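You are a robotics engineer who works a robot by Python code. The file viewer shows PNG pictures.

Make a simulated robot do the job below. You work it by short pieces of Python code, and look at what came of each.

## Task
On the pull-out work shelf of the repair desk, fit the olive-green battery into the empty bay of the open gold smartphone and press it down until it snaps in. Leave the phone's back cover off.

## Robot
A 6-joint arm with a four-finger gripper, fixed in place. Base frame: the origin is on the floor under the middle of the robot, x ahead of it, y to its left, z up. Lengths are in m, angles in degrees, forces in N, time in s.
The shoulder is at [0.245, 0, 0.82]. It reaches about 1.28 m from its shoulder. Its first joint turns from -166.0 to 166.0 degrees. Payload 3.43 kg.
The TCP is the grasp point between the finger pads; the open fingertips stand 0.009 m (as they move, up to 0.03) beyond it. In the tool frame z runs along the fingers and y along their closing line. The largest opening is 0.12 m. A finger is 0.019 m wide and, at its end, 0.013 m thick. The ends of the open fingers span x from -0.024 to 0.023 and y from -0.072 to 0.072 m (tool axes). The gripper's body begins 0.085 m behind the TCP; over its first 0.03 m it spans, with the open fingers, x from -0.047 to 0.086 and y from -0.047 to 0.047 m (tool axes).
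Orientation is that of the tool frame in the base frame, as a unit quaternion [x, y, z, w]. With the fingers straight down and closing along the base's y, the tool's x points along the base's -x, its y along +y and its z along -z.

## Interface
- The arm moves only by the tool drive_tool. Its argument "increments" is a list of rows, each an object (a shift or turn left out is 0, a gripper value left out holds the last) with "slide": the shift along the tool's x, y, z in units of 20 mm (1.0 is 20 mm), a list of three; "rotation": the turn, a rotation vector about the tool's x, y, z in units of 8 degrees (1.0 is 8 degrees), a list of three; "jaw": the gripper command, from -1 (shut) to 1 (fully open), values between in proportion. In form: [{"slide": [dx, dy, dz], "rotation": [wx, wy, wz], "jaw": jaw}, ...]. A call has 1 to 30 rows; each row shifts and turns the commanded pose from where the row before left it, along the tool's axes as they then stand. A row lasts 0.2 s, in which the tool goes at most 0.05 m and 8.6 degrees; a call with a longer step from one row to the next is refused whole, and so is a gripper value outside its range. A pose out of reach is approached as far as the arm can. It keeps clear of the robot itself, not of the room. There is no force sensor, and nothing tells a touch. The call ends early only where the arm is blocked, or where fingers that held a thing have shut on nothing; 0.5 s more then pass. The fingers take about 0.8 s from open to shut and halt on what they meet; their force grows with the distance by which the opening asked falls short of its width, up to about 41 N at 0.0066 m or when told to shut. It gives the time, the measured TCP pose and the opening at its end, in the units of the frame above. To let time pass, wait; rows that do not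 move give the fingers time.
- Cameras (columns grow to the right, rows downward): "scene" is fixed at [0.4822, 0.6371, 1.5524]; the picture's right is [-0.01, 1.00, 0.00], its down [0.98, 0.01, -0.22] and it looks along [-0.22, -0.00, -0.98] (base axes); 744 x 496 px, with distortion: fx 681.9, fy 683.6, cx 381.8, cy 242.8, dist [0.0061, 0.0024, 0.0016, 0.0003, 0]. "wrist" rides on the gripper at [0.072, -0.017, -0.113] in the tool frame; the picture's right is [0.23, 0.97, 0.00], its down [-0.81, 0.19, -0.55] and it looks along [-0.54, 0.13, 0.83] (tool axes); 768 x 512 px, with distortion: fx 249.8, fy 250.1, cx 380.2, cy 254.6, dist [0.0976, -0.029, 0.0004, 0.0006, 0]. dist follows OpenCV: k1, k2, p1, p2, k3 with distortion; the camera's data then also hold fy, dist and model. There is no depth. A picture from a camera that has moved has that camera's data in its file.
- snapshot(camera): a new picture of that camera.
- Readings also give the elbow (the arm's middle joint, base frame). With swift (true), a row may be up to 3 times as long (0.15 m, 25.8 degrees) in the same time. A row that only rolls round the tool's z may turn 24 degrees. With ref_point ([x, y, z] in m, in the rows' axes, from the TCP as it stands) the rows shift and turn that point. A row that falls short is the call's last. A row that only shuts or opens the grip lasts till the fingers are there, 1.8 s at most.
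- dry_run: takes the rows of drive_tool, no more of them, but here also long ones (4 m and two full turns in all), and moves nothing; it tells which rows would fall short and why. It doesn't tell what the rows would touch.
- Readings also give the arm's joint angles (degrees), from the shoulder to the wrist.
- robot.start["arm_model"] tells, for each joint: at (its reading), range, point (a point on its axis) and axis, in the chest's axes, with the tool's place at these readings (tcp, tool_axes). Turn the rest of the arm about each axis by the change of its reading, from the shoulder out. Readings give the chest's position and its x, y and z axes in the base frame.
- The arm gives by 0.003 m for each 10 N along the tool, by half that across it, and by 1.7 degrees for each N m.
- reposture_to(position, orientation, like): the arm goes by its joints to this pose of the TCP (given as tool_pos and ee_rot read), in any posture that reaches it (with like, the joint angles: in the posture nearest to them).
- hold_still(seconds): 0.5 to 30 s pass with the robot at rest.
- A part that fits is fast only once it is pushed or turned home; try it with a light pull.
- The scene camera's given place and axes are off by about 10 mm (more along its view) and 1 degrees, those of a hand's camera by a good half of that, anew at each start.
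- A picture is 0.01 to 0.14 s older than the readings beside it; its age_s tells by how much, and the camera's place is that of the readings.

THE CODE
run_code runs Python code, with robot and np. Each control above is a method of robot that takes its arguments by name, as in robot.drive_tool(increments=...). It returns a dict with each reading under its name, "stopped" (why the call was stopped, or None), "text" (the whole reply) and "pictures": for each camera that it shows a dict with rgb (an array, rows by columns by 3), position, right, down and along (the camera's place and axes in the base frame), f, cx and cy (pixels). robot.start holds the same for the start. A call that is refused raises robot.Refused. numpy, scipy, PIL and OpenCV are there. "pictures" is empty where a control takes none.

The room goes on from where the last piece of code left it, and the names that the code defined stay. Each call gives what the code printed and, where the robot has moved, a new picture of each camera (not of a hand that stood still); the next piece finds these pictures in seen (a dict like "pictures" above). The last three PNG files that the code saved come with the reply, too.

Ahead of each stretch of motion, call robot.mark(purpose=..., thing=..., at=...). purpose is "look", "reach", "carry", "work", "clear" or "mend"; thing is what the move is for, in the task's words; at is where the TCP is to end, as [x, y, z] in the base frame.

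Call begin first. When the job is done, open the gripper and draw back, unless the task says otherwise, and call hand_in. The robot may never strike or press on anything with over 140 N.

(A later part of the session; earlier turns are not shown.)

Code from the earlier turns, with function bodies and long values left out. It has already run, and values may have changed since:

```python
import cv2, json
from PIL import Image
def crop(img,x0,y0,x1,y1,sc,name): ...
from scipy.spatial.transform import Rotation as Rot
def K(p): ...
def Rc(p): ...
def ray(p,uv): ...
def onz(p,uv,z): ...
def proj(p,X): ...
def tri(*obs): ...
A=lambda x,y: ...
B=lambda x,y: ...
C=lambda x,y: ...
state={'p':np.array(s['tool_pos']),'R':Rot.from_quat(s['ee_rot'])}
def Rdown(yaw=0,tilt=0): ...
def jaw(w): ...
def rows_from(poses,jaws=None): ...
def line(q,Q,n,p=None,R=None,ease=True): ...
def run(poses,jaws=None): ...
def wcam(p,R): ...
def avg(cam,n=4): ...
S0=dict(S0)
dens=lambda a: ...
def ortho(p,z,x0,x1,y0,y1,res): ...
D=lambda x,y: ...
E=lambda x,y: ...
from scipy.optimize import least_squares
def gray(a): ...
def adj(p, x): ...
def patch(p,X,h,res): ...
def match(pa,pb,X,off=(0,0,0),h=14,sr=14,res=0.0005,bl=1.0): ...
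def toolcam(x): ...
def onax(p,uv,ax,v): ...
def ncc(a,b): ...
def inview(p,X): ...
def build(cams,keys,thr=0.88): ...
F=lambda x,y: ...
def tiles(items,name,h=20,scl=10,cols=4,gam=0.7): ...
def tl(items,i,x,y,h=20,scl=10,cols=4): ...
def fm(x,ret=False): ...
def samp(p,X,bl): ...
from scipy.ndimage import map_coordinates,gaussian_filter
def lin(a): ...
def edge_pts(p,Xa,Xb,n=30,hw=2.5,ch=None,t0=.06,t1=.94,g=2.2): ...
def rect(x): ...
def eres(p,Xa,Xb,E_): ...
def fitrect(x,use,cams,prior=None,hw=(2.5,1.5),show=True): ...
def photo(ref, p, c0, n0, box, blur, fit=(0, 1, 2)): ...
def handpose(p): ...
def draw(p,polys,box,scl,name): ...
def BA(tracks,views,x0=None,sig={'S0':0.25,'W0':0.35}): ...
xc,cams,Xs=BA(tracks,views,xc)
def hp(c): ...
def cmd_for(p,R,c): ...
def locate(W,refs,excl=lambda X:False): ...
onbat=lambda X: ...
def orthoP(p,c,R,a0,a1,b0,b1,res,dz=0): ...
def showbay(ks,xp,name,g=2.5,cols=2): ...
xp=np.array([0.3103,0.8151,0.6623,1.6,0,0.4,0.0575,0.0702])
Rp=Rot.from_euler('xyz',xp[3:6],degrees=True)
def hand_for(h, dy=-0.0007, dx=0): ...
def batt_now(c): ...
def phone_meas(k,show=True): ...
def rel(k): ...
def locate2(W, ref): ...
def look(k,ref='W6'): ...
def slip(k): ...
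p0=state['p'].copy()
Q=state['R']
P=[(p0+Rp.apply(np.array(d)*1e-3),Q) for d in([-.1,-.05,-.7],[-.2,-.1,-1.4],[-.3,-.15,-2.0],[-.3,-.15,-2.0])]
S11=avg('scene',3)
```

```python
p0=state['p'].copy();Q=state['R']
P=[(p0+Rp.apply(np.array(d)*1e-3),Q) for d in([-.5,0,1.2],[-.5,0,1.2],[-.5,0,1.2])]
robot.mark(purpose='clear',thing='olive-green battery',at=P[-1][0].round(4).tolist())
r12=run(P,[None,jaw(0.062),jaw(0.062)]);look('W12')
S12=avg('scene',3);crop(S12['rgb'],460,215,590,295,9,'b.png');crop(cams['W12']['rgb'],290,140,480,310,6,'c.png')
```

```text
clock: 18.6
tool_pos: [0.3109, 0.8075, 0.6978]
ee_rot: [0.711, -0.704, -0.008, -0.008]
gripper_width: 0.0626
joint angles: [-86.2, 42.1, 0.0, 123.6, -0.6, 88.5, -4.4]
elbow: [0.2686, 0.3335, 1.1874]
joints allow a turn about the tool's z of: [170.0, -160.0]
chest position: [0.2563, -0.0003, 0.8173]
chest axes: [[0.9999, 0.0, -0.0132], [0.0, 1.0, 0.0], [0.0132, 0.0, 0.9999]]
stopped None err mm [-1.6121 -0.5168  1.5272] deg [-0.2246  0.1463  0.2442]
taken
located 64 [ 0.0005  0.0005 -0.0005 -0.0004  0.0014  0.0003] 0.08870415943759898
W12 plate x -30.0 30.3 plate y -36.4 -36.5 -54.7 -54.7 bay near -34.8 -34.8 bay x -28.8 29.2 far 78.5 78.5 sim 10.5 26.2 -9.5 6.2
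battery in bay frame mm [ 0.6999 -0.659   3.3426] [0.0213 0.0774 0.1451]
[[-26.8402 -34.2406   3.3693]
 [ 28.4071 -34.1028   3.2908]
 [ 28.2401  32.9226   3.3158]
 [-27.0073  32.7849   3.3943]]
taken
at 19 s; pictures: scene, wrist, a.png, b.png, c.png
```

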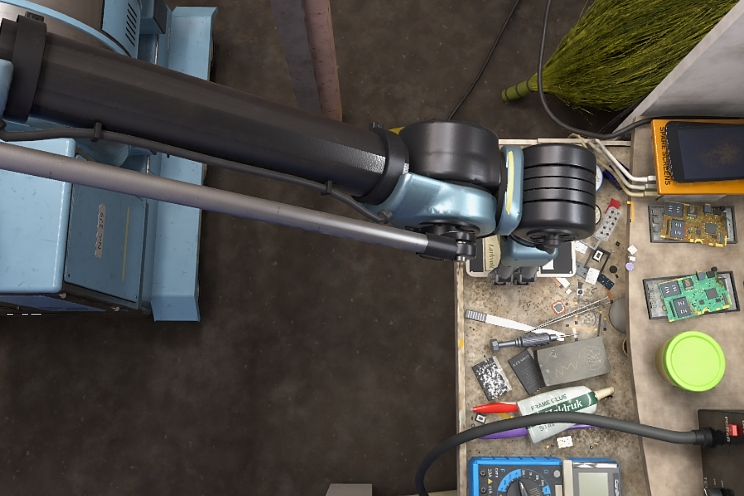

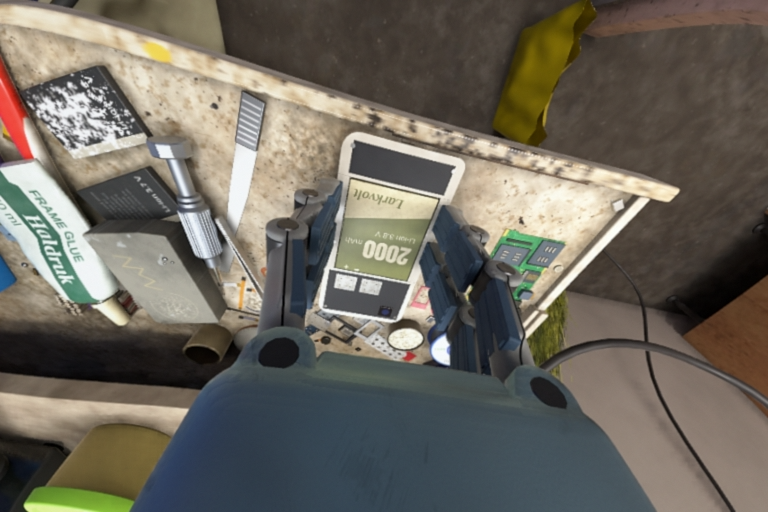

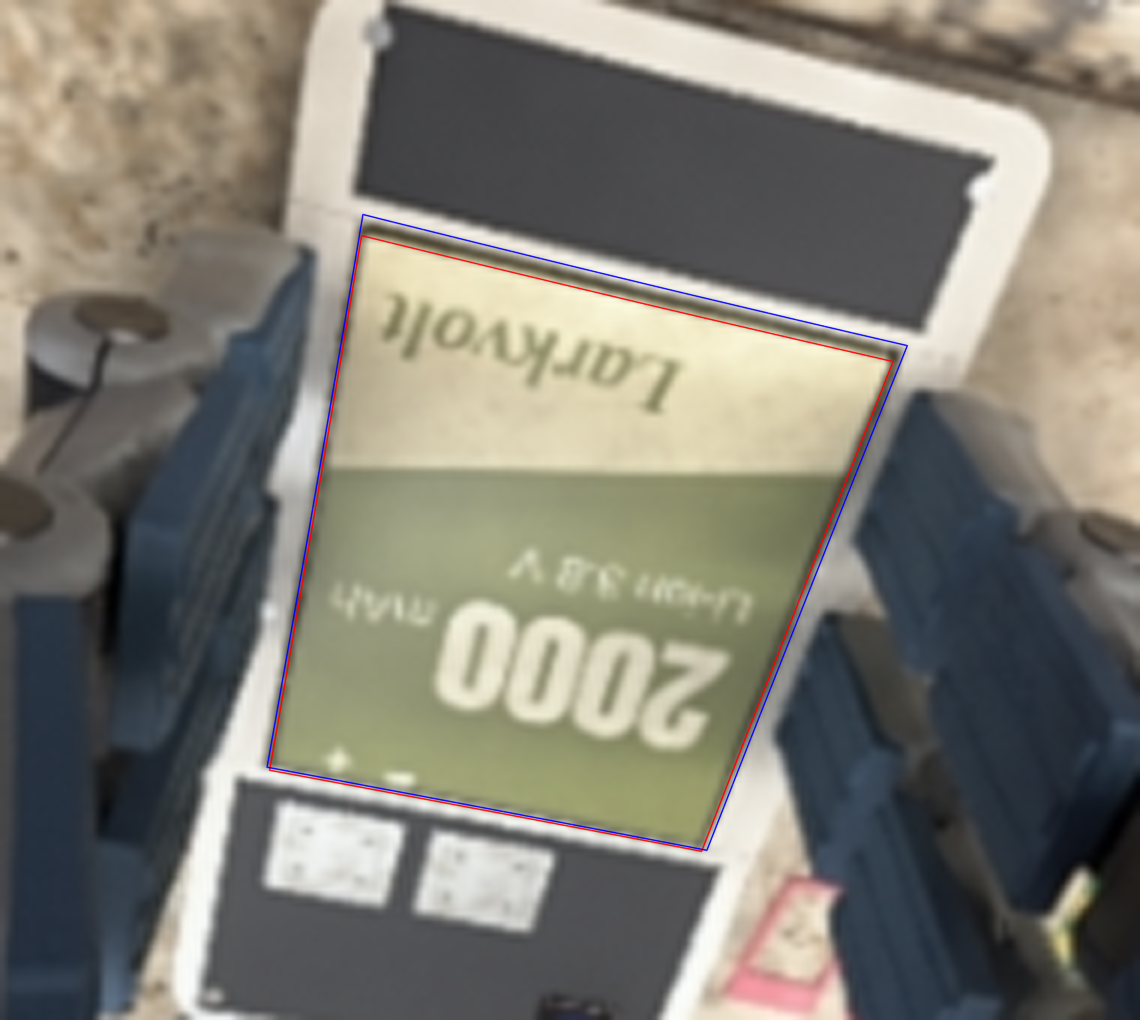

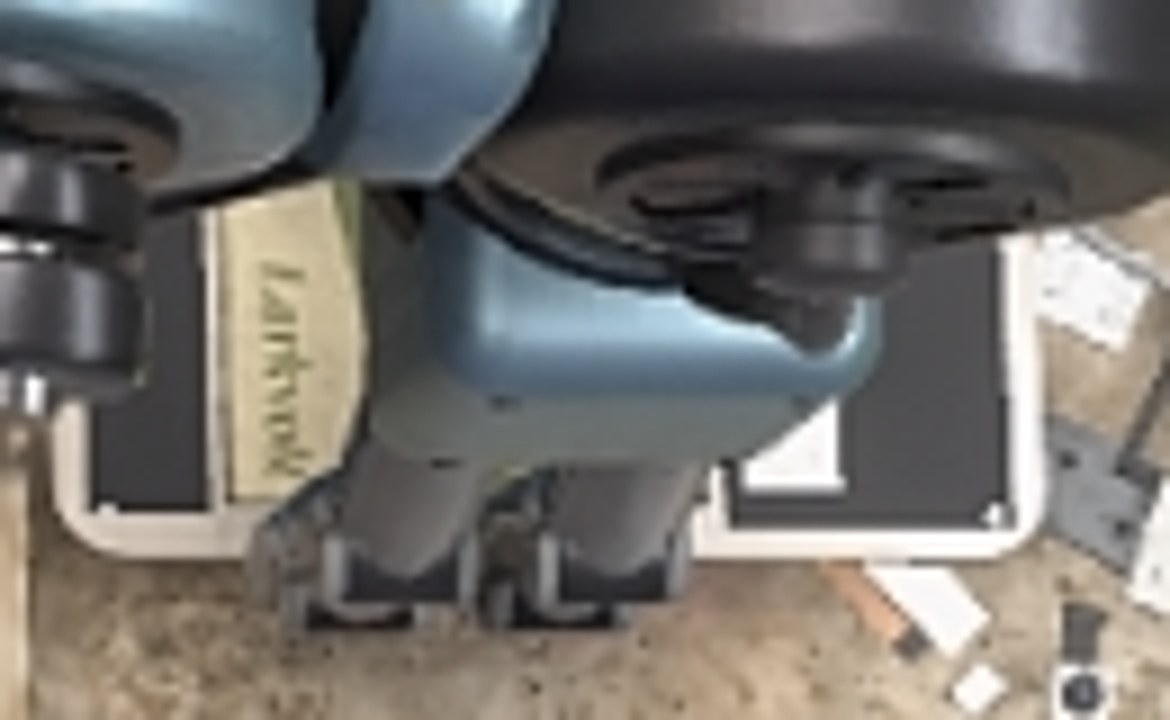

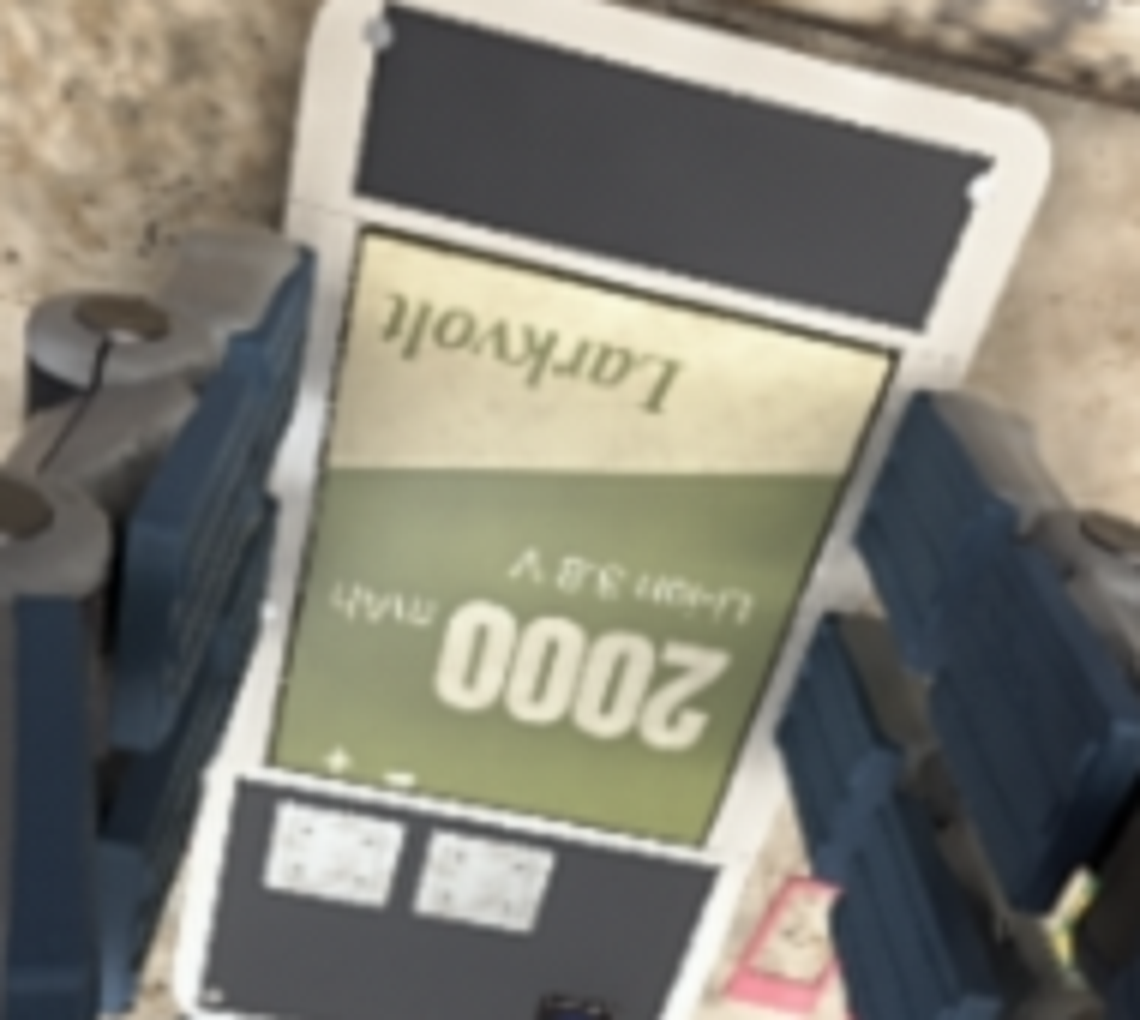

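```python
def hpass(img):
    g=np.log(img[...,2].astype(float)+8);return gaussian_filter(g,.8)-gaussian_filter(g,4)
def batt_pose(k,x0,mask=lambda a,b:np.ones_like(a,bool),ref='W7',pr=1e3):
    br=batt_now(cams[ref]);a,b=np.meshgrid(np.arange(-.0245,.0246,.0005),np.arange(-.030,.0301,.0005));m=mask(a,b);L=np.c_[a[m],b[m],0*a[m]]
    def sm(im,c,x):
        uv=proj(c,x[:3]+Rot.from_euler('xyz',x[3:6],degrees=True).apply(L));return map_coordinates(im,[uv[:,1],uv[:,0]],order=3,prefilter=False)
    T=sm(hpass(cams[ref]['rgb']),cams[ref],br);I=hpass(cams[k]['rgb'])
    def f(x):
        v=sm(I,cams[k],x);Am=np.c_[T,T*L[:,0],T*L[:,1],np.ones(len(T))];return np.r_[(v-Am@np.linalg.lstsq(Am,v,rcond=None)[0])/.04,(x[3:5]-x0[3:5])/pr]
    r=least_squares(f,x0[:6],x_scale=[1e-3]*3+[1]*3);x=r.x
    print(k,'battery in bay frame',Rp.inv().apply(x[:3]-xp[:3])*1e3,x[3:]-xp[3:6],'sd',np.sqrt(np.diag(np.linalg.inv(r.jac.T@r.jac)))*[1e3,1e3,1e3,1,1,1],'rms',r.fun.std()*.04);return x
x12=batt_pose('W12',xp+np.r_[.0003,.0003,.0005,0,0,0,0,0]);batt_pose('W12',xp+np.r_[.0003,.0003,.0005,0,0,0,0,0],pr=.01);batt_pose('W11',batt_now(cams['W11']))
p0=state['p'].copy();Q=state['R']
# up and shut, then down to the middle of the battery
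P=[(p0+Rp.apply(np.array(d)*1e-3),Q) for d in([0,0,4],[0,3,7],[0,7,7],[0,8.6,6],[0,8.6,4.5],[0,8.6,2],[0,8.6,-1],[0,8.6,-4],[0,8.6,-6],[0,8.6,-7])]
robot.mark(purpose='reach',thing='olive-green battery',at=P[-1][0].round(4).tolist())
r13=run(P,[None,None]+[-1]*8);look('W13');crop(cams['W13']['rgb'],290,140,480,310,6,'a.png')
print('cmd-actual',(hp(cams['W13'])[0]-state['p'])*1e3)
```

```text
W12 battery in bay frame [0.3581 0.0424 0.5963] [0.7666 0.1281 0.1757] sd [0.0148 0.0516 0.0919 0.0768 0.0697 0.024 ] rms 0.014353619570136495
W12 battery in bay frame [ 0.4591 -0.334   1.3249] [0.0134 0.0008 0.1638] sd [0.0101 0.0289 0.048  0.0099 0.0099 0.0185] rms 0.014820743891240485
W11 battery in bay frame [0.8315 0.4877 4.2086] [-0.0199  0.0958 -0.3445] sd [0.0133 0.0484 0.0851 0.0709 0.0646 0.0221] rms 0.0035535066685806692
clock: 20.9
tool_pos: [0.3112, 0.8157, 0.6955]
ee_rot: [0.708, -0.706, -0.009, -0.01]
gripper_width: 0.0
joint angles: [-86.3, 43.1, 0.0, 122.9, -0.8, 88.5, -3.9]
elbow: [0.2651, 0.3392, 1.1823]
joints allow a turn about the tool's z of: [170.0, -160.0]
chest position: [0.2562, -0.0005, 0.8173]
chest axes: [[0.9999, 0.0, -0.0131], [0.0, 1.0, 0.0004], [0.0131, -0.0004, 0.9999]]
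stopped None err mm [-1.2507 -1.1086  5.9843] deg [ 0.0201  0.0714 -0.1613]
taken
located 55 [-0.001  -0.0003 -0.0008 -0.0001 -0.0011 -0.0004] 0.10043562078793862
W13 plate x -29.9 30.3 plate y -36.5 -36.6 -54.7 -54.8 bay near -34.9 -34.8 bay x -28.8 29.1 far 75.5 76.4 sim 11.8 26.5 -8.0 6.7
battery in bay frame mm [0.4043 8.4369 2.0286] [ 0.0967 -0.0293 -0.289 ]
[[-27.3877 -24.9366   1.954 ]
 [ 27.8592 -25.2143   1.99  ]
 [ 28.1962  41.8104   2.1031]
 [-27.0507  42.0881   2.0671]]
cmd-actual [-1.7437 -2.6636  5.2921]
at 21 s; pictures: scene, wrist, a.png
```

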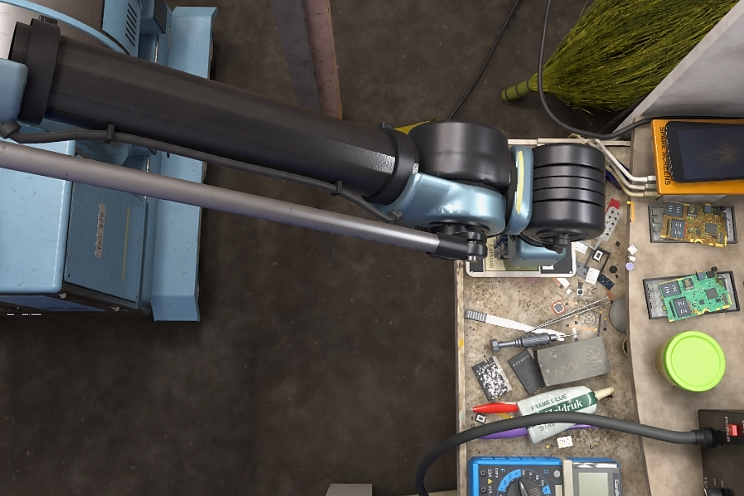

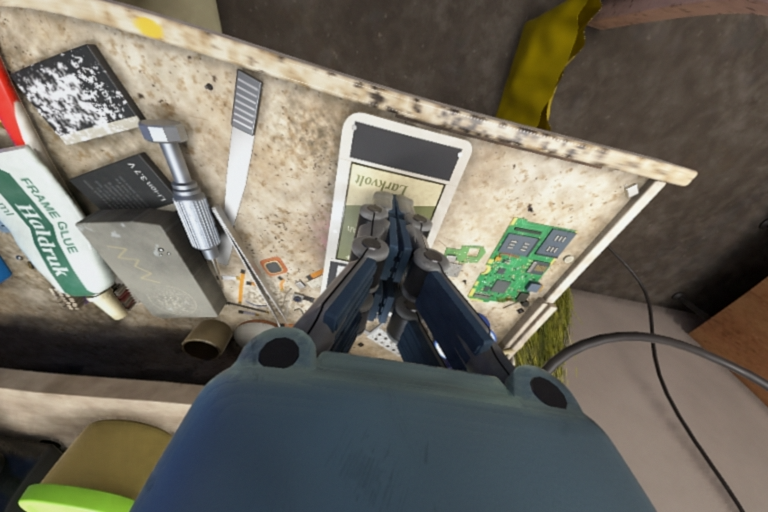

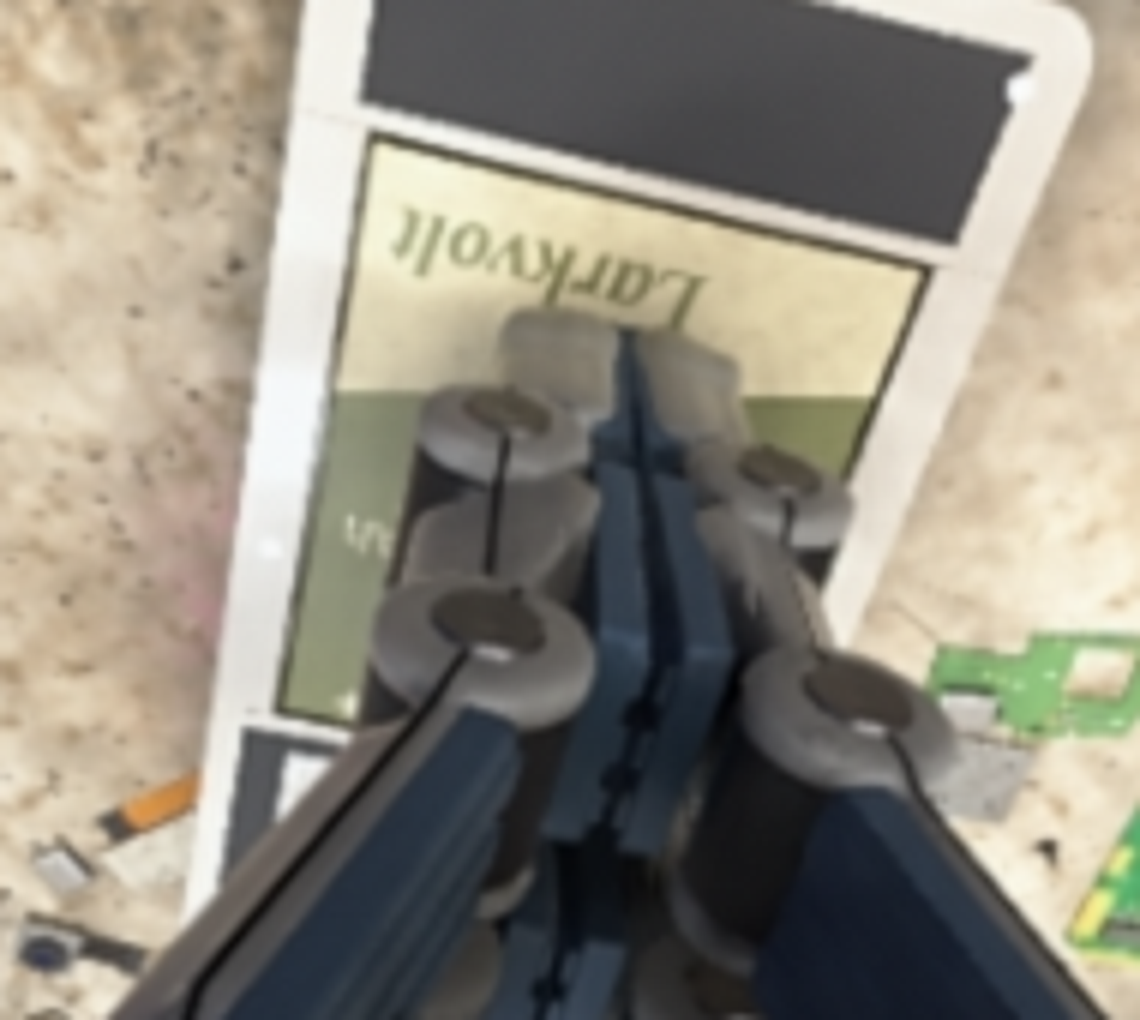

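```python
p0=state['p'].copy();Q=state['R']
P=[(p0+Rp.apply(np.array(d)*1e-3),Q) for d in([0,0,-1.5],[0,0,-3],[0,0,-4.5],[0,0,-4.5])]
robot.mark(purpose='work',thing='olive-green battery',at=[0.311,0.816,0.695])
r14=run(P);look('W14');print('cmd-actual',(hp(cams['W14'])[0]-state['p'])*1e3)
xq=xp+np.r_[.0001,.0004,0,0,0,0,0,0]
showbay(['W11','W12','W13','W14'],xq,'a.png',g=1)
```

```text
clock: 21.8
tool_pos: [0.3111, 0.8157, 0.6954]
ee_rot: [0.708, -0.706, -0.008, -0.011]
gripper_width: 0.0
joint angles: [-86.3, 43.2, 0.0, 122.9, -0.8, 88.5, -3.9]
elbow: [0.2685, 0.3394, 1.1815]
joints allow a turn about the tool's z of: [170.0, -160.0]
chest position: [0.2542, -0.0007, 0.8162]
chest axes: [[0.9999, 0.0, -0.0129], [0.0, 1.0, 0.0007], [0.0129, -0.0007, 0.9999]]
stopped None err mm [-1.3498 -1.2343 10.3826] deg [ 0.0206 -0.0907 -0.1635]
taken
located 55 [-0.0008 -0.0004 -0.0009 -0.0005 -0.0019 -0.0008] 0.09392480915107145
W14 plate x -29.9 30.3 plate y -36.6 -36.6 -54.8 -54.8 bay near -34.9 -34.9 bay x -28.8 29.1 far 75.5 76.2 sim 10.1 26.6 -8.0 7.0
battery in bay frame mm [0.4129 8.3777 1.981 ] [ 0.0861 -0.1205 -0.3116]
[[-27.3905 -24.9861   1.8683]
 [ 27.8561 -25.2832   1.9929]
 [ 28.2164  41.7414   2.0937]
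 [-27.0303  42.0385   1.9691]]
cmd-actual [-1.7856 -2.8416  9.7428]
at 22 s; pictures: scene, wrist, a.png
```

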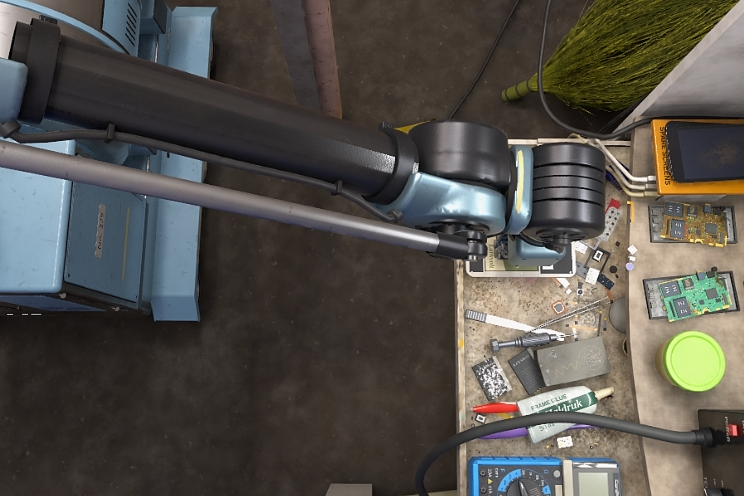

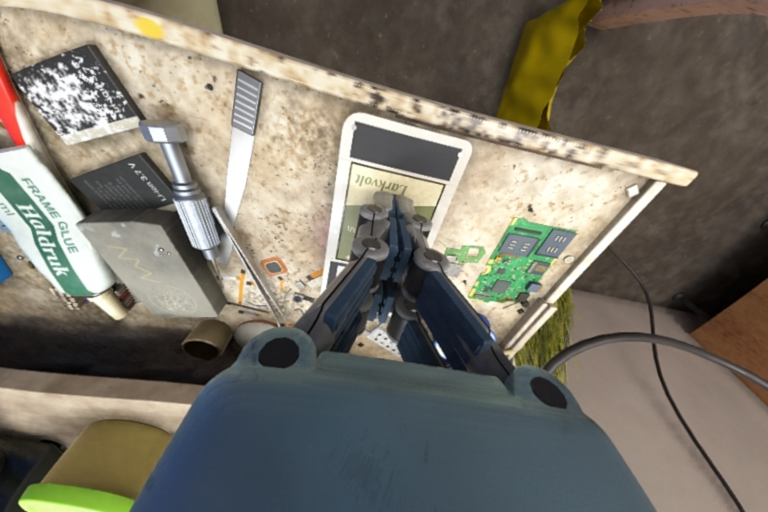

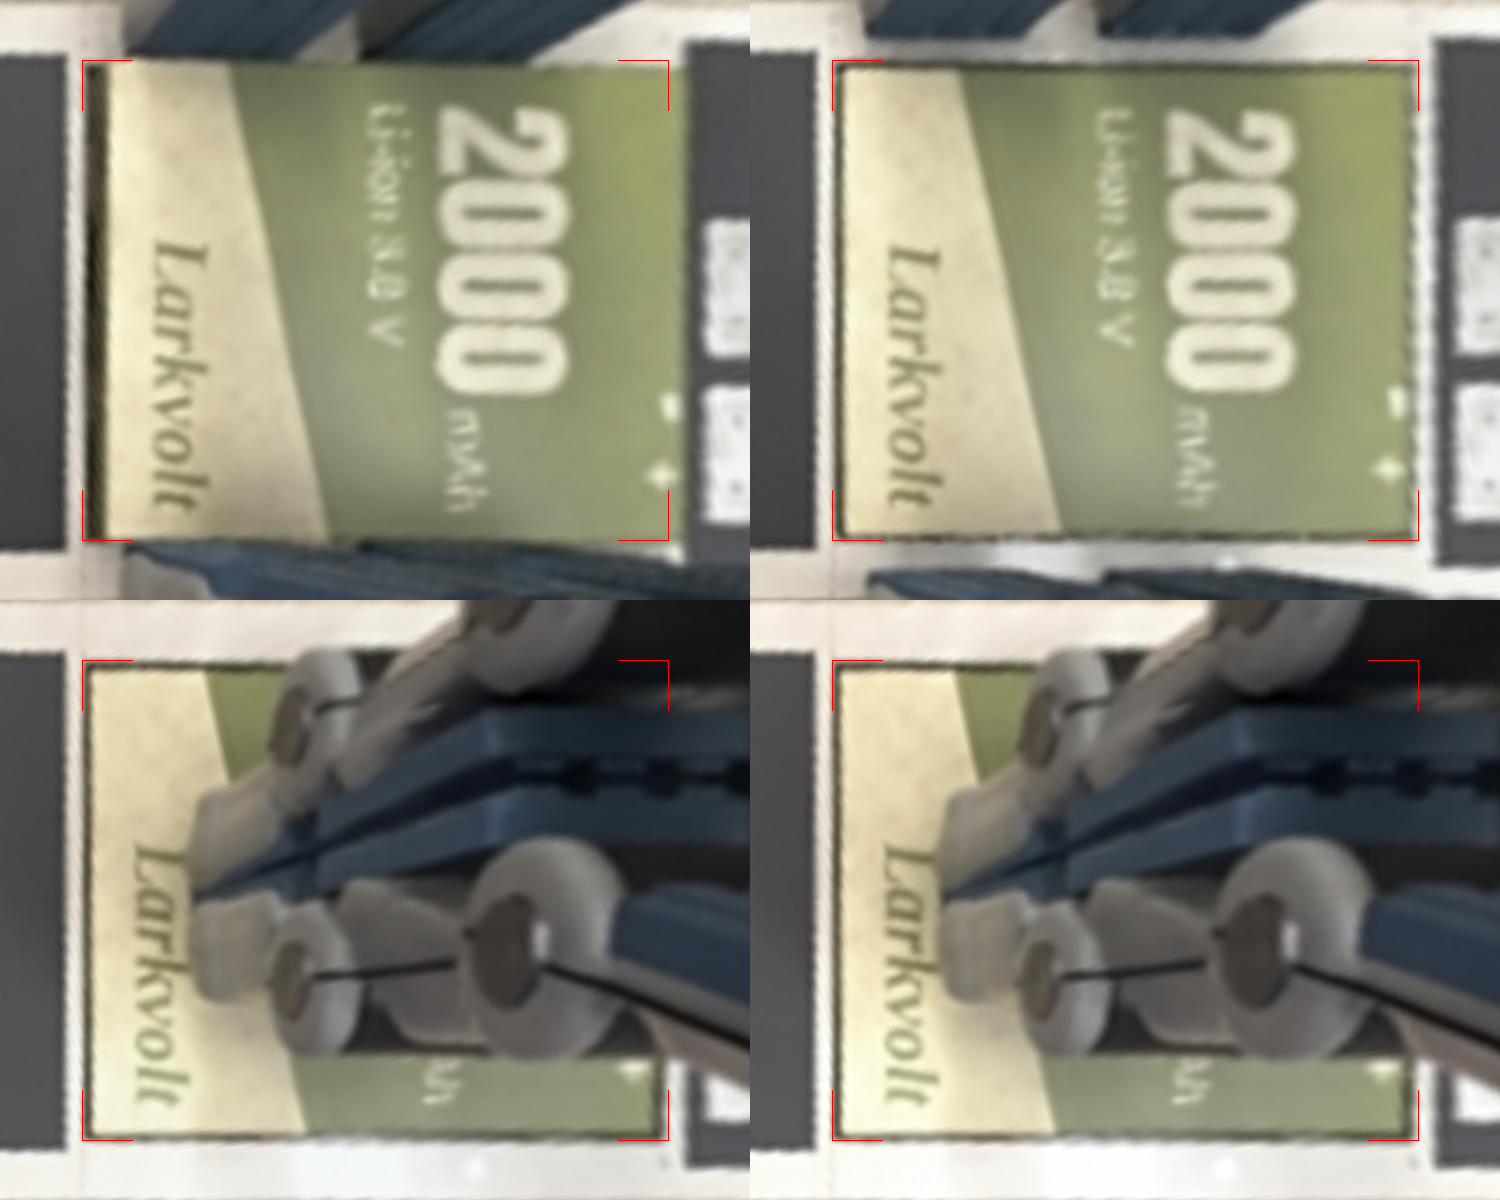

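```python
p0=state['p'].copy();Q=state['R'];q=p0+Rp.apply([0,-0.003,0.028])
P=[(p0+Rp.apply(np.array(d)*1e-3),Q) for d in([0,0,4],[0,0,10],[0,0,16],[0,-1,22],[0,-2,26],[0,-3,28])]
robot.mark(purpose='clear',thing='olive-green battery',at=q.round(4).tolist())
r15=run(P,[None,None,None,jaw(.03),jaw(.06),jaw(.075)]);look('W15','W12')
x15=batt_pose('W15',xp+np.r_[.0003,.0003,.0005,0,0,0,0,0]);batt_pose('W15',xp+np.r_[.0003,.0003,.0005,0,0,0,0,0],pr=.01)
showbay(['W12','W14','W15','W15'],xq,'a.png',g=1);crop(cams['W15']['rgb'],290,120,480,290,6,'b.png')
```

```text
clock: 23.4
tool_pos: [0.3099, 0.8116, 0.7141]
ee_rot: [0.712, -0.703, -0.009, -0.008]
gripper_width: 0.0748
joint angles: [-86.3, 41.6, 0.0, 121.5, -0.7, 88.4, -4.3]
elbow: [0.2673, 0.3289, 1.1897]
joints allow a turn about the tool's z of: [170.0, -160.0]
chest position: [0.2553, 0.001, 0.8175]
chest axes: [[0.9999, 0.0, -0.0132], [0.0, 1.0, -0.0001], [0.0132, 0.0001, 0.9999]]
stopped None err mm [-2.5762 -1.5537  1.1772] deg [-0.1441  0.2254  0.4073]
taken
located 59 [-0.0007  0.0004 -0.0003  0.0018  0.0001  0.0012] 0.07729054523681123
W15 plate x -29.9 30.3 plate y -36.7 -36.7 -54.9 -54.9 bay near -35.0 -35.0 bay x -28.7 29.2 far 78.5 78.5 sim 10.4 26.4 -9.5 6.3
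battery in bay frame mm [-0.1297  5.757  20.0402] [0.0695 0.053  0.1006]
[[-27.6955 -27.8036  20.0265]
 [ 27.552  -27.708   19.9727]
 [ 27.4361  39.3175  20.054 ]
 [-27.8114  39.2219  20.1078]]
W15 battery in bay frame [ 0.165   0.1187 -0.8339] [1.8612 0.259  0.1289] sd [0.017  0.0558 0.1197 0.1103 0.097  0.0318] rms 0.02294239568034711
W15 battery in bay frame [ 0.3591 -0.5615  0.7754] [0.0183 0.0006 0.1106] sd [0.0116 0.0293 0.0586 0.01   0.0099 0.0214] rms 0.023881939299633066
at 23 s; pictures: scene, wrist, a.png, b.png
```

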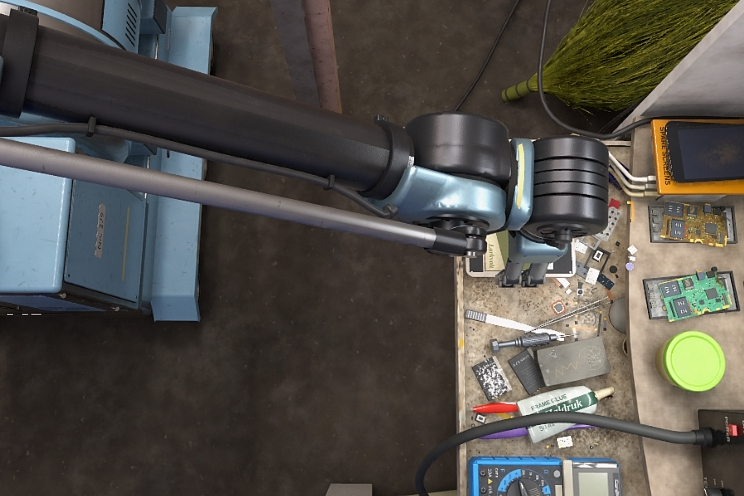

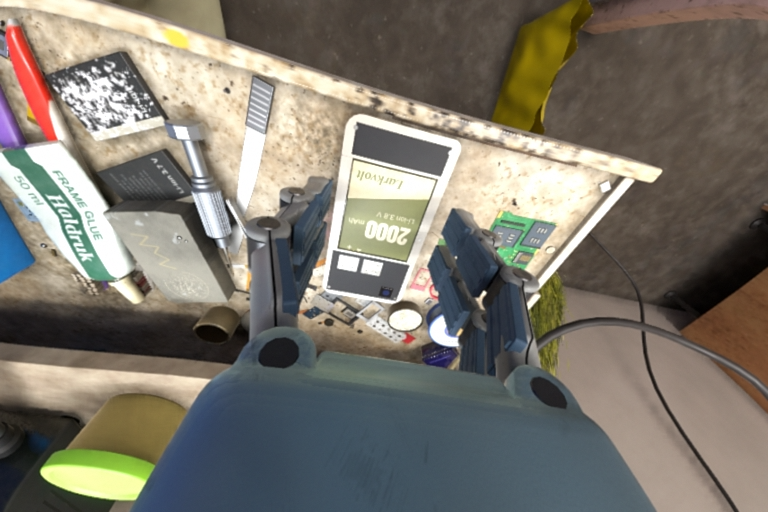

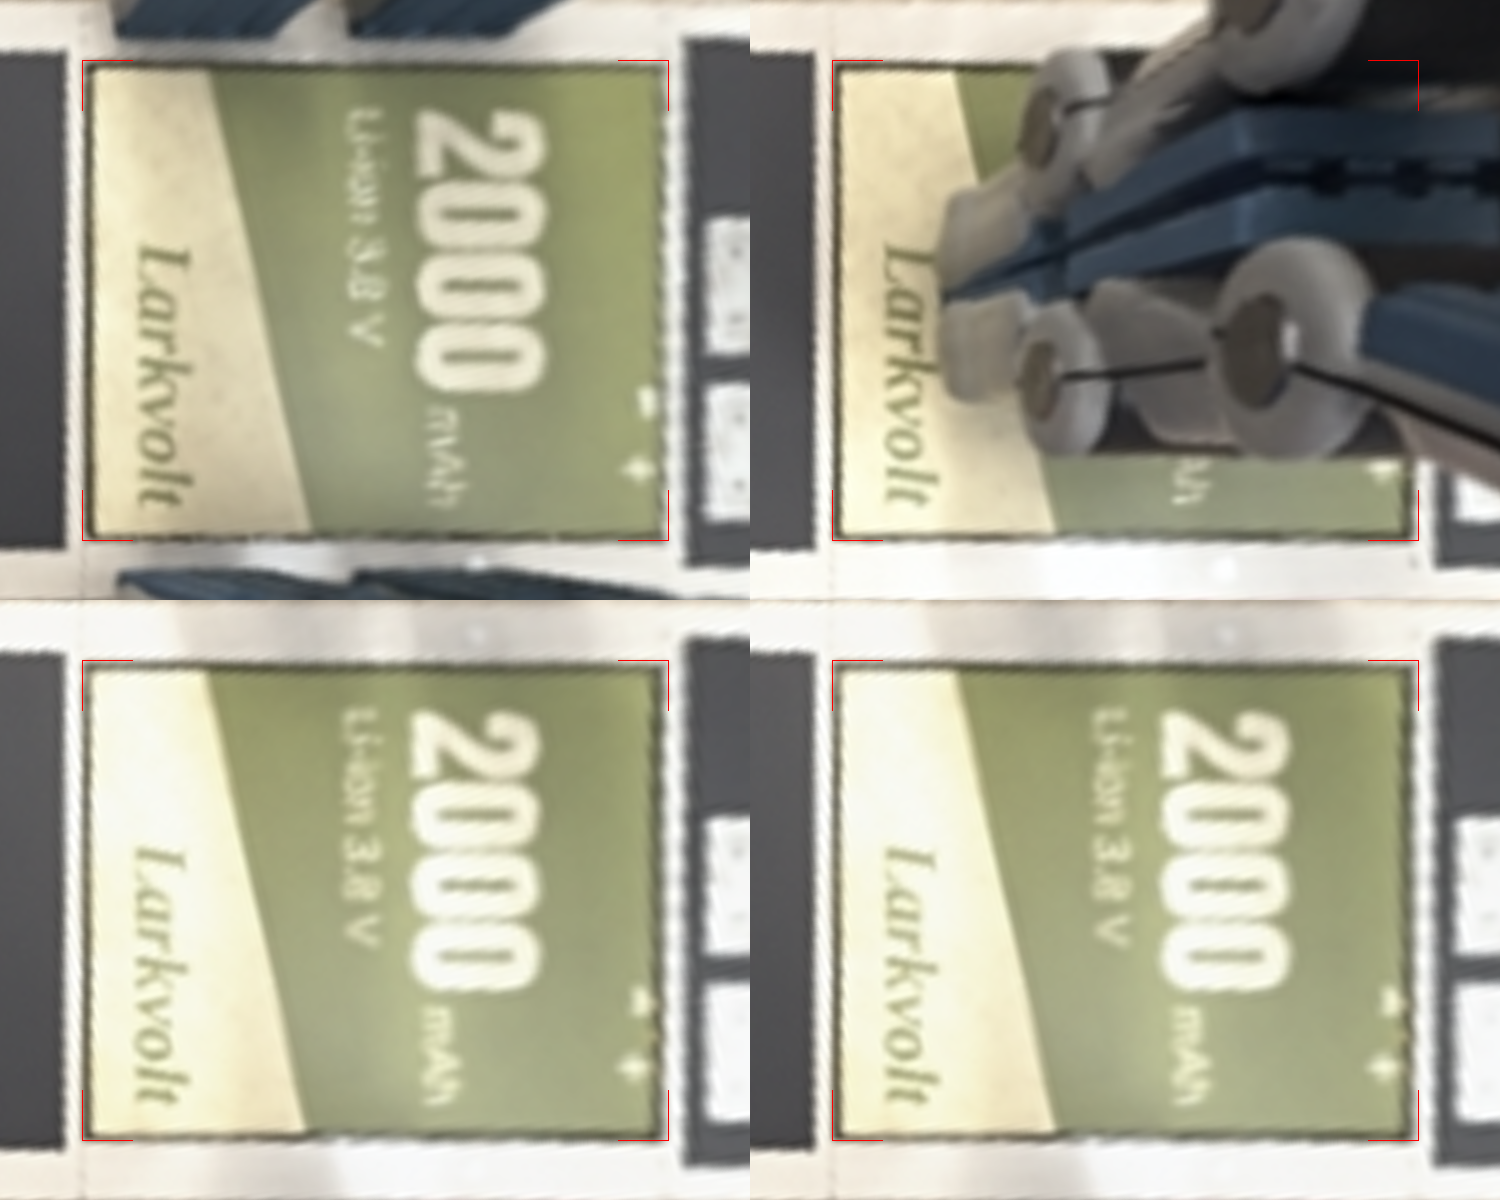

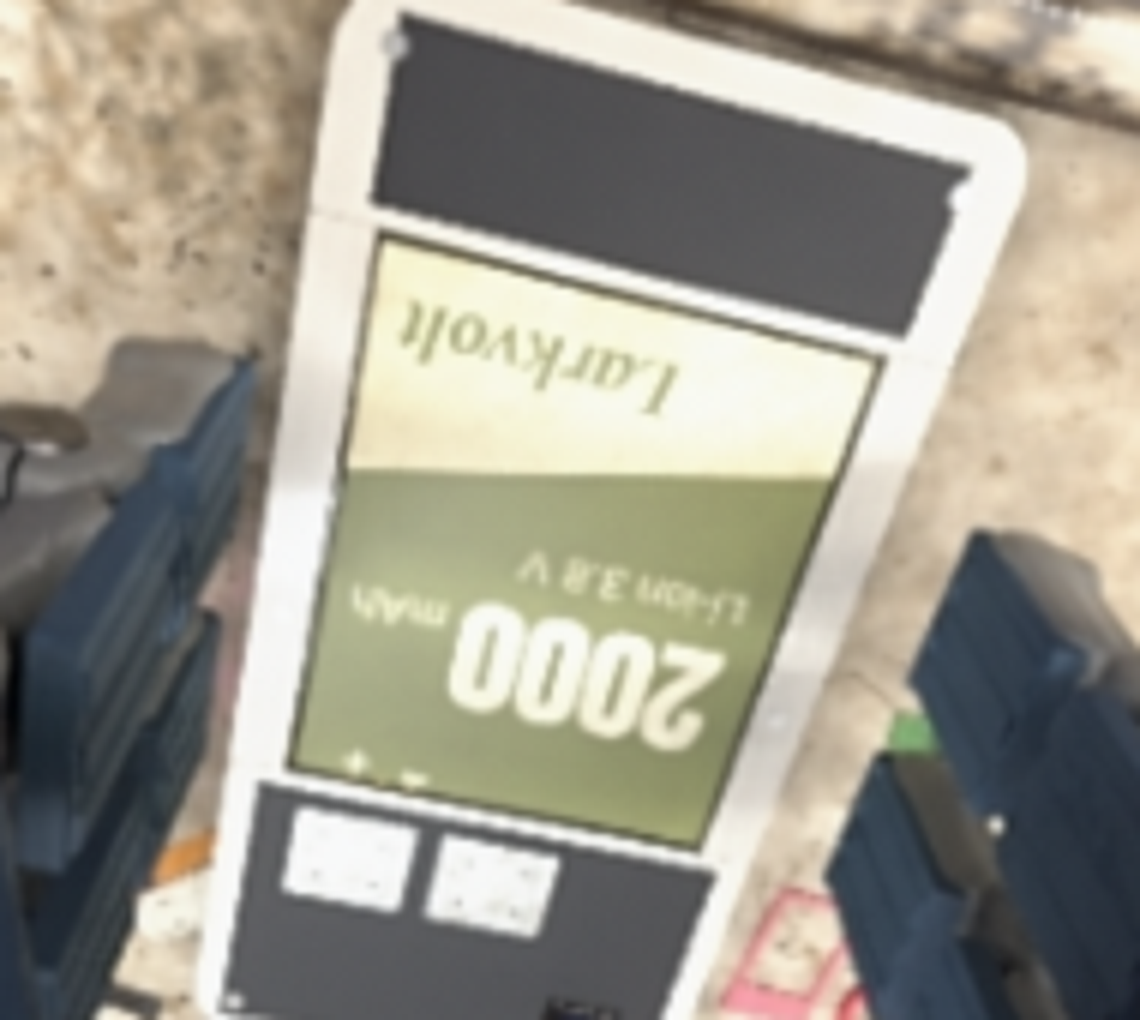

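```python
p0=state['p'].copy();Q=state['R'];q=np.array([0.305,0.64,0.80]);c1=p0+[0,-0.02,0.07]
n=9;t=np.arange(1,n+1)/n;t=0.4*t+0.6*(1-np.cos(np.pi*t))/2
P=[((1-u)**2*p0+2*u*(1-u)*c1+u*u*q,Q) for u in t]
robot.mark(purpose='clear',thing='gold smartphone',at=q.tolist())
r16=run(P,[jaw(.09),jaw(.105)]+[1]*7)
W16=avg('wrist');S16=adj(avg('scene'),xc[:6]);cams['S16']=S16
cams['W16']=locate(W16,['W1','S0'],lambda X:onbat(X) or (abs(X[0]-.31)<.04 and .745<X[1]<.9))
for k in('S16','W16'):phone_meas(k)
showbay(['S16','W16','W15','W12'],xq,'a.png',g=1)
for nm,L in [('2',[-.018,.013]),('0',[.006,.013]),('mAh',[.019,.008]),('Li',[-.012,-.001]),('Lark',[.008,-.025]),('diag1',[-.015,-.017]),('diag2',[.018,-.011]),('plate near',[-.029,-.038]),('plate near2',[.029,-.038]),('plate far',[-.031,.039]),('plate far2',[.031,.039])]:
    X=xq[:3]+Rp.apply(L+[0]);u=proj(cams['W15'],X)[0];o=[(cams['W15'],u)];cs=[]
    for k in('W16','S16'):
        v,c=match(cams['W15'],cams[k],X,h=14,sr=6,res=.0004,bl=2);cs.append(round(float(c),2))
        if c>.7:o.append((cams[k],v))
    if len(o)==3:print(nm,cs,Rp.inv().apply(tri(*o)[0]-xq[:3])*1e3)
Image.fromarray(np.hstack([cv2.resize(a['rgb'][100:496,440:744],None,fx=2.5,fy=2.5,interpolation=cv2.INTER_CUBIC) for a in(S0,S16)])).save('b.png')
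```

```text
clock: 25.7
tool_pos: [0.3034, 0.6395, 0.8017]
ee_rot: [0.71, -0.704, -0.008, -0.012]
gripper_width: 0.1202
joint angles: [-86.0, 19.3, 0.0, 123.2, -1.0, 88.3, -4.6]
elbow: [0.2534, 0.164, 1.2904]
joints allow a turn about the tool's z of: [170.0, -160.0]
chest position: [0.2553, 0.001, 0.8175]
chest axes: [[0.9999, 0.0, -0.0132], [0.0, 1.0, -0.0001], [0.0132, 0.0001, 0.9999]]
stopped None err mm [-1.6 -0.5  1.7] deg [ 0.1014 -0.1758  0.1597]
taken
taken
located 57 [-0.0012  0.0012 -0.0002 -0.0015 -0.0019 -0.    ] 0.0915127399224416
S16 plate x -30.3 30.2 plate y -36.9 -36.7 -54.8 -55.1 bay near -35.1 -35.4 bay x -29.1 29.0 far 78.5 78.5 sim 10.5 26.2 -9.4 5.8
W16 plate x -30.0 30.1 plate y -36.7 -37.0 -54.9 -54.8 bay near -34.6 -34.8 bay x -28.5 29.0 far 78.5 78.5 sim 10.3 26.3 -9.6 6.0
2 [0.89, 0.95] [-18.0946  13.0854  -0.2987]
0 [0.8, 0.92] [ 5.8472 13.2108 -0.1814]
mAh [0.95, 0.93] [18.8729  7.915   0.2487]
Li [0.88, 0.82] [-12.2021  -1.1659  -0.1099]
Lark [0.86, 0.94] [  7.9507 -24.9635   0.0247]
diag1 [0.96, 0.99] [-13.8266 -17.0067   0.7988]
plate near [0.97, 0.98] [-29.1174 -38.0093  -0.0198]
plate near2 [0.97, 0.99] [ 28.8562 -38.0205   0.057 ]
plate far [0.98, 0.99] [-30.9995  38.5275   0.7287]
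plate far2 [0.96, 0.98] [30.9271 38.7265  0.4977]
at 26 s; pictures: scene, wrist, a.png, b.png
```

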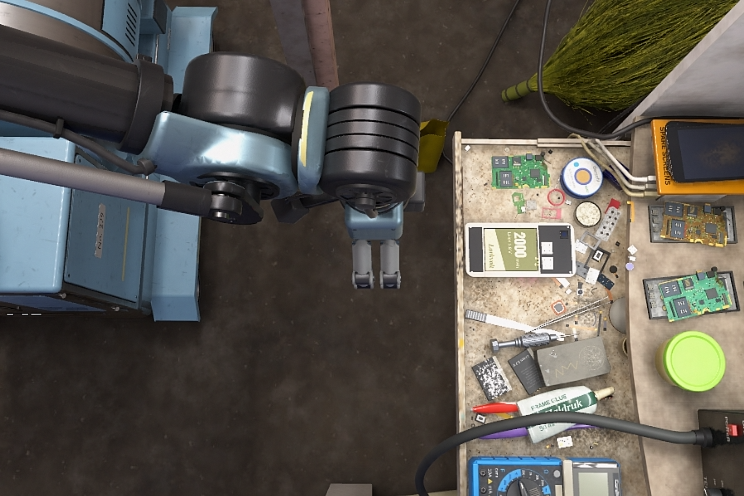

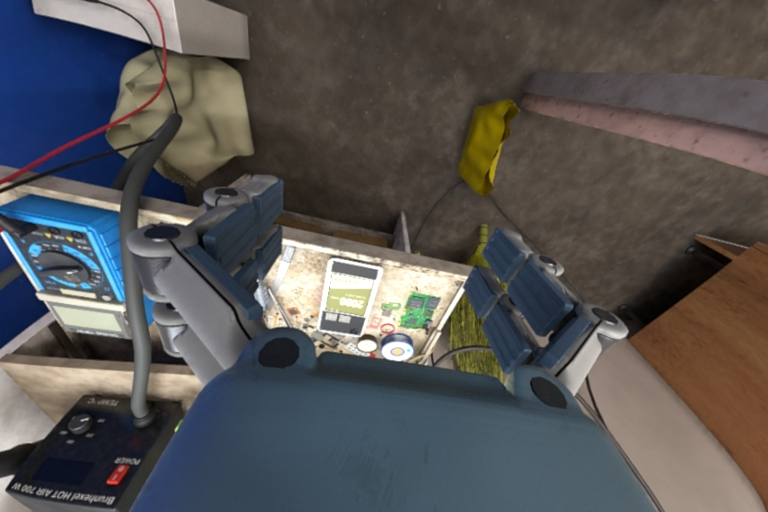

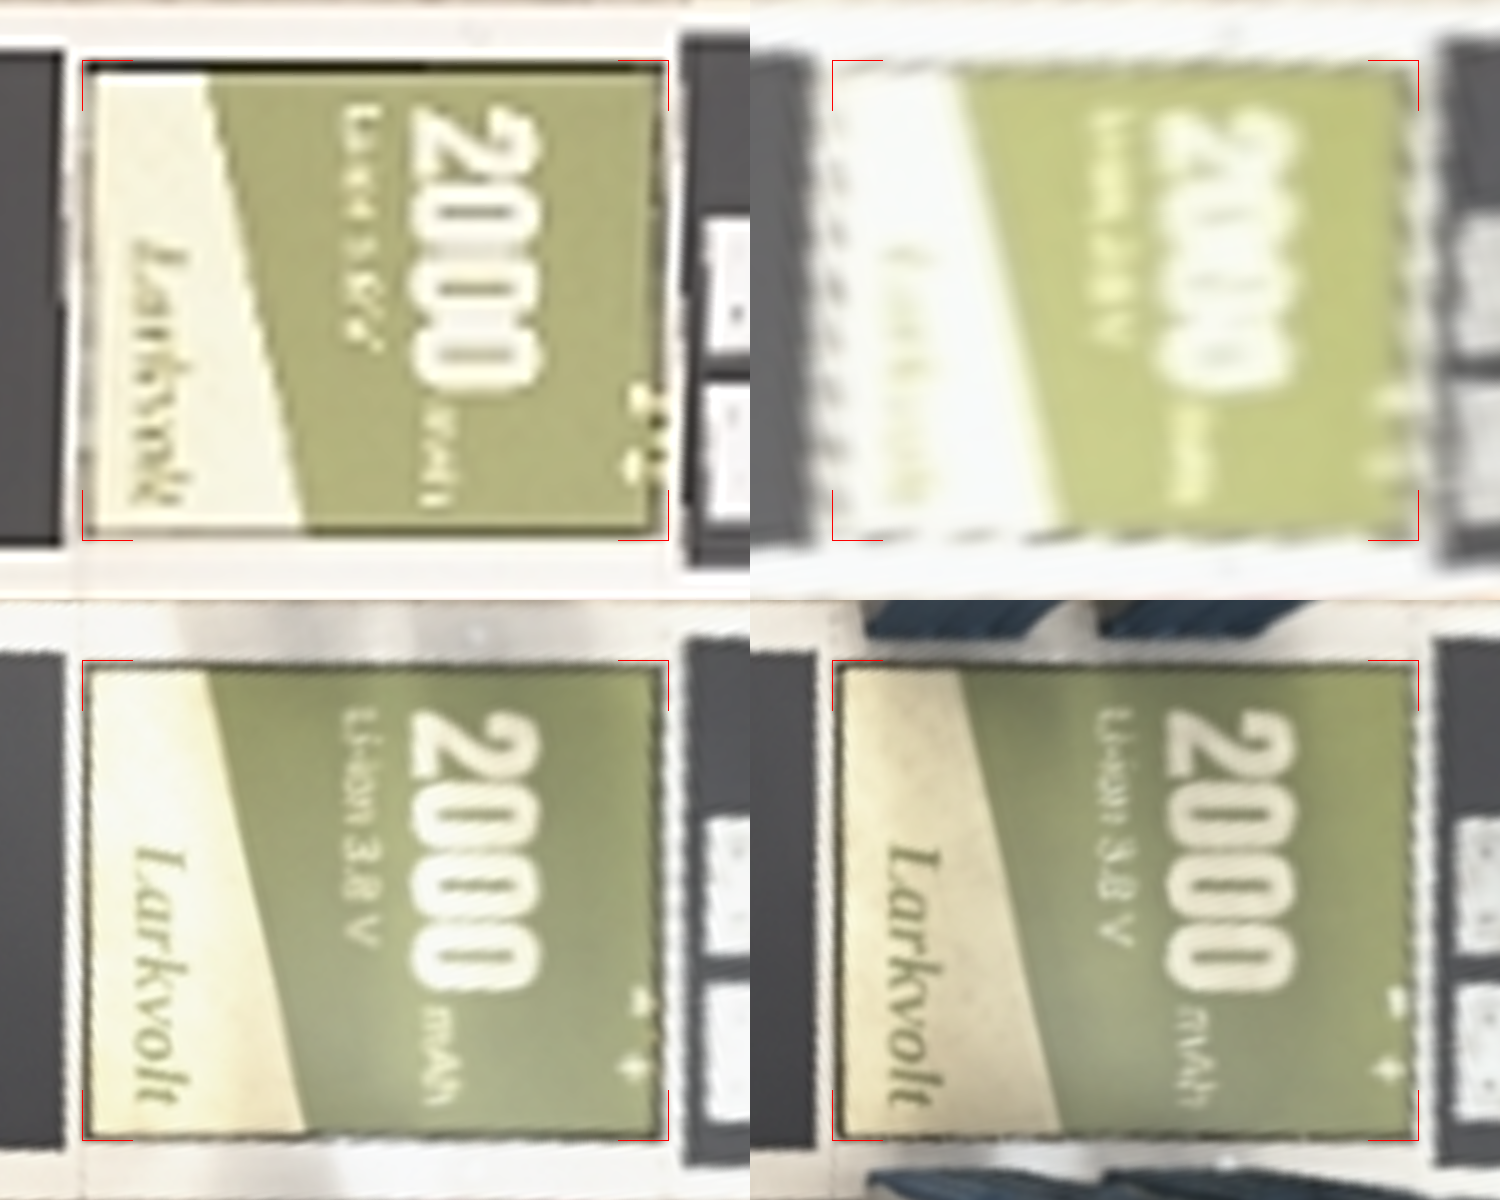

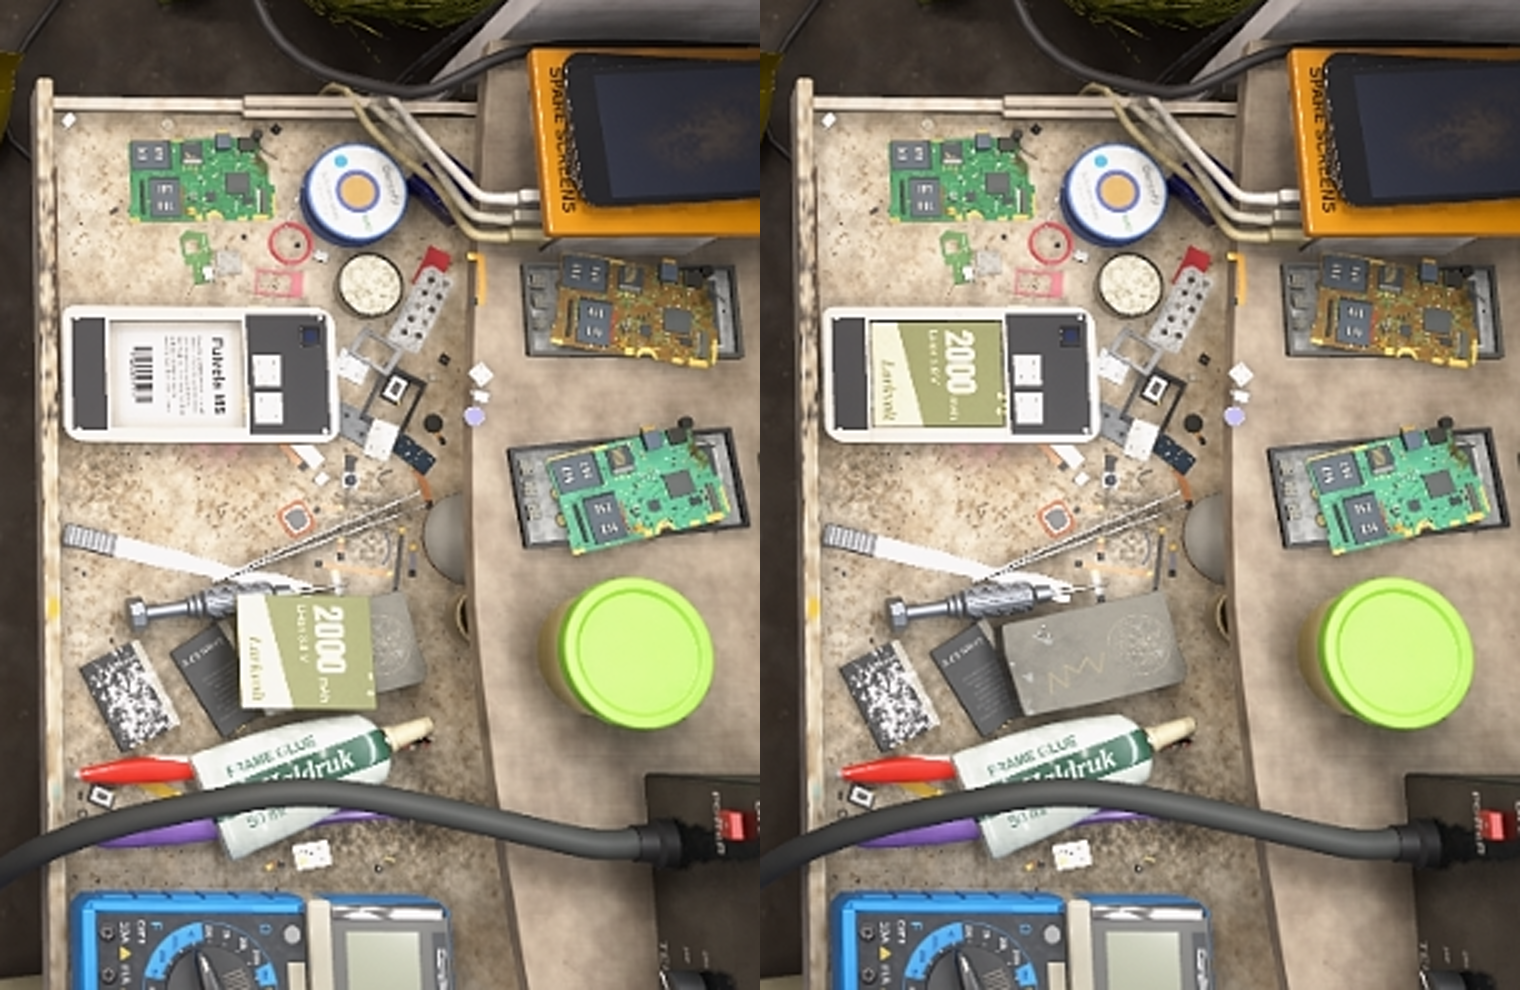

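Request:
hand_in()

```text
Handed in.
```

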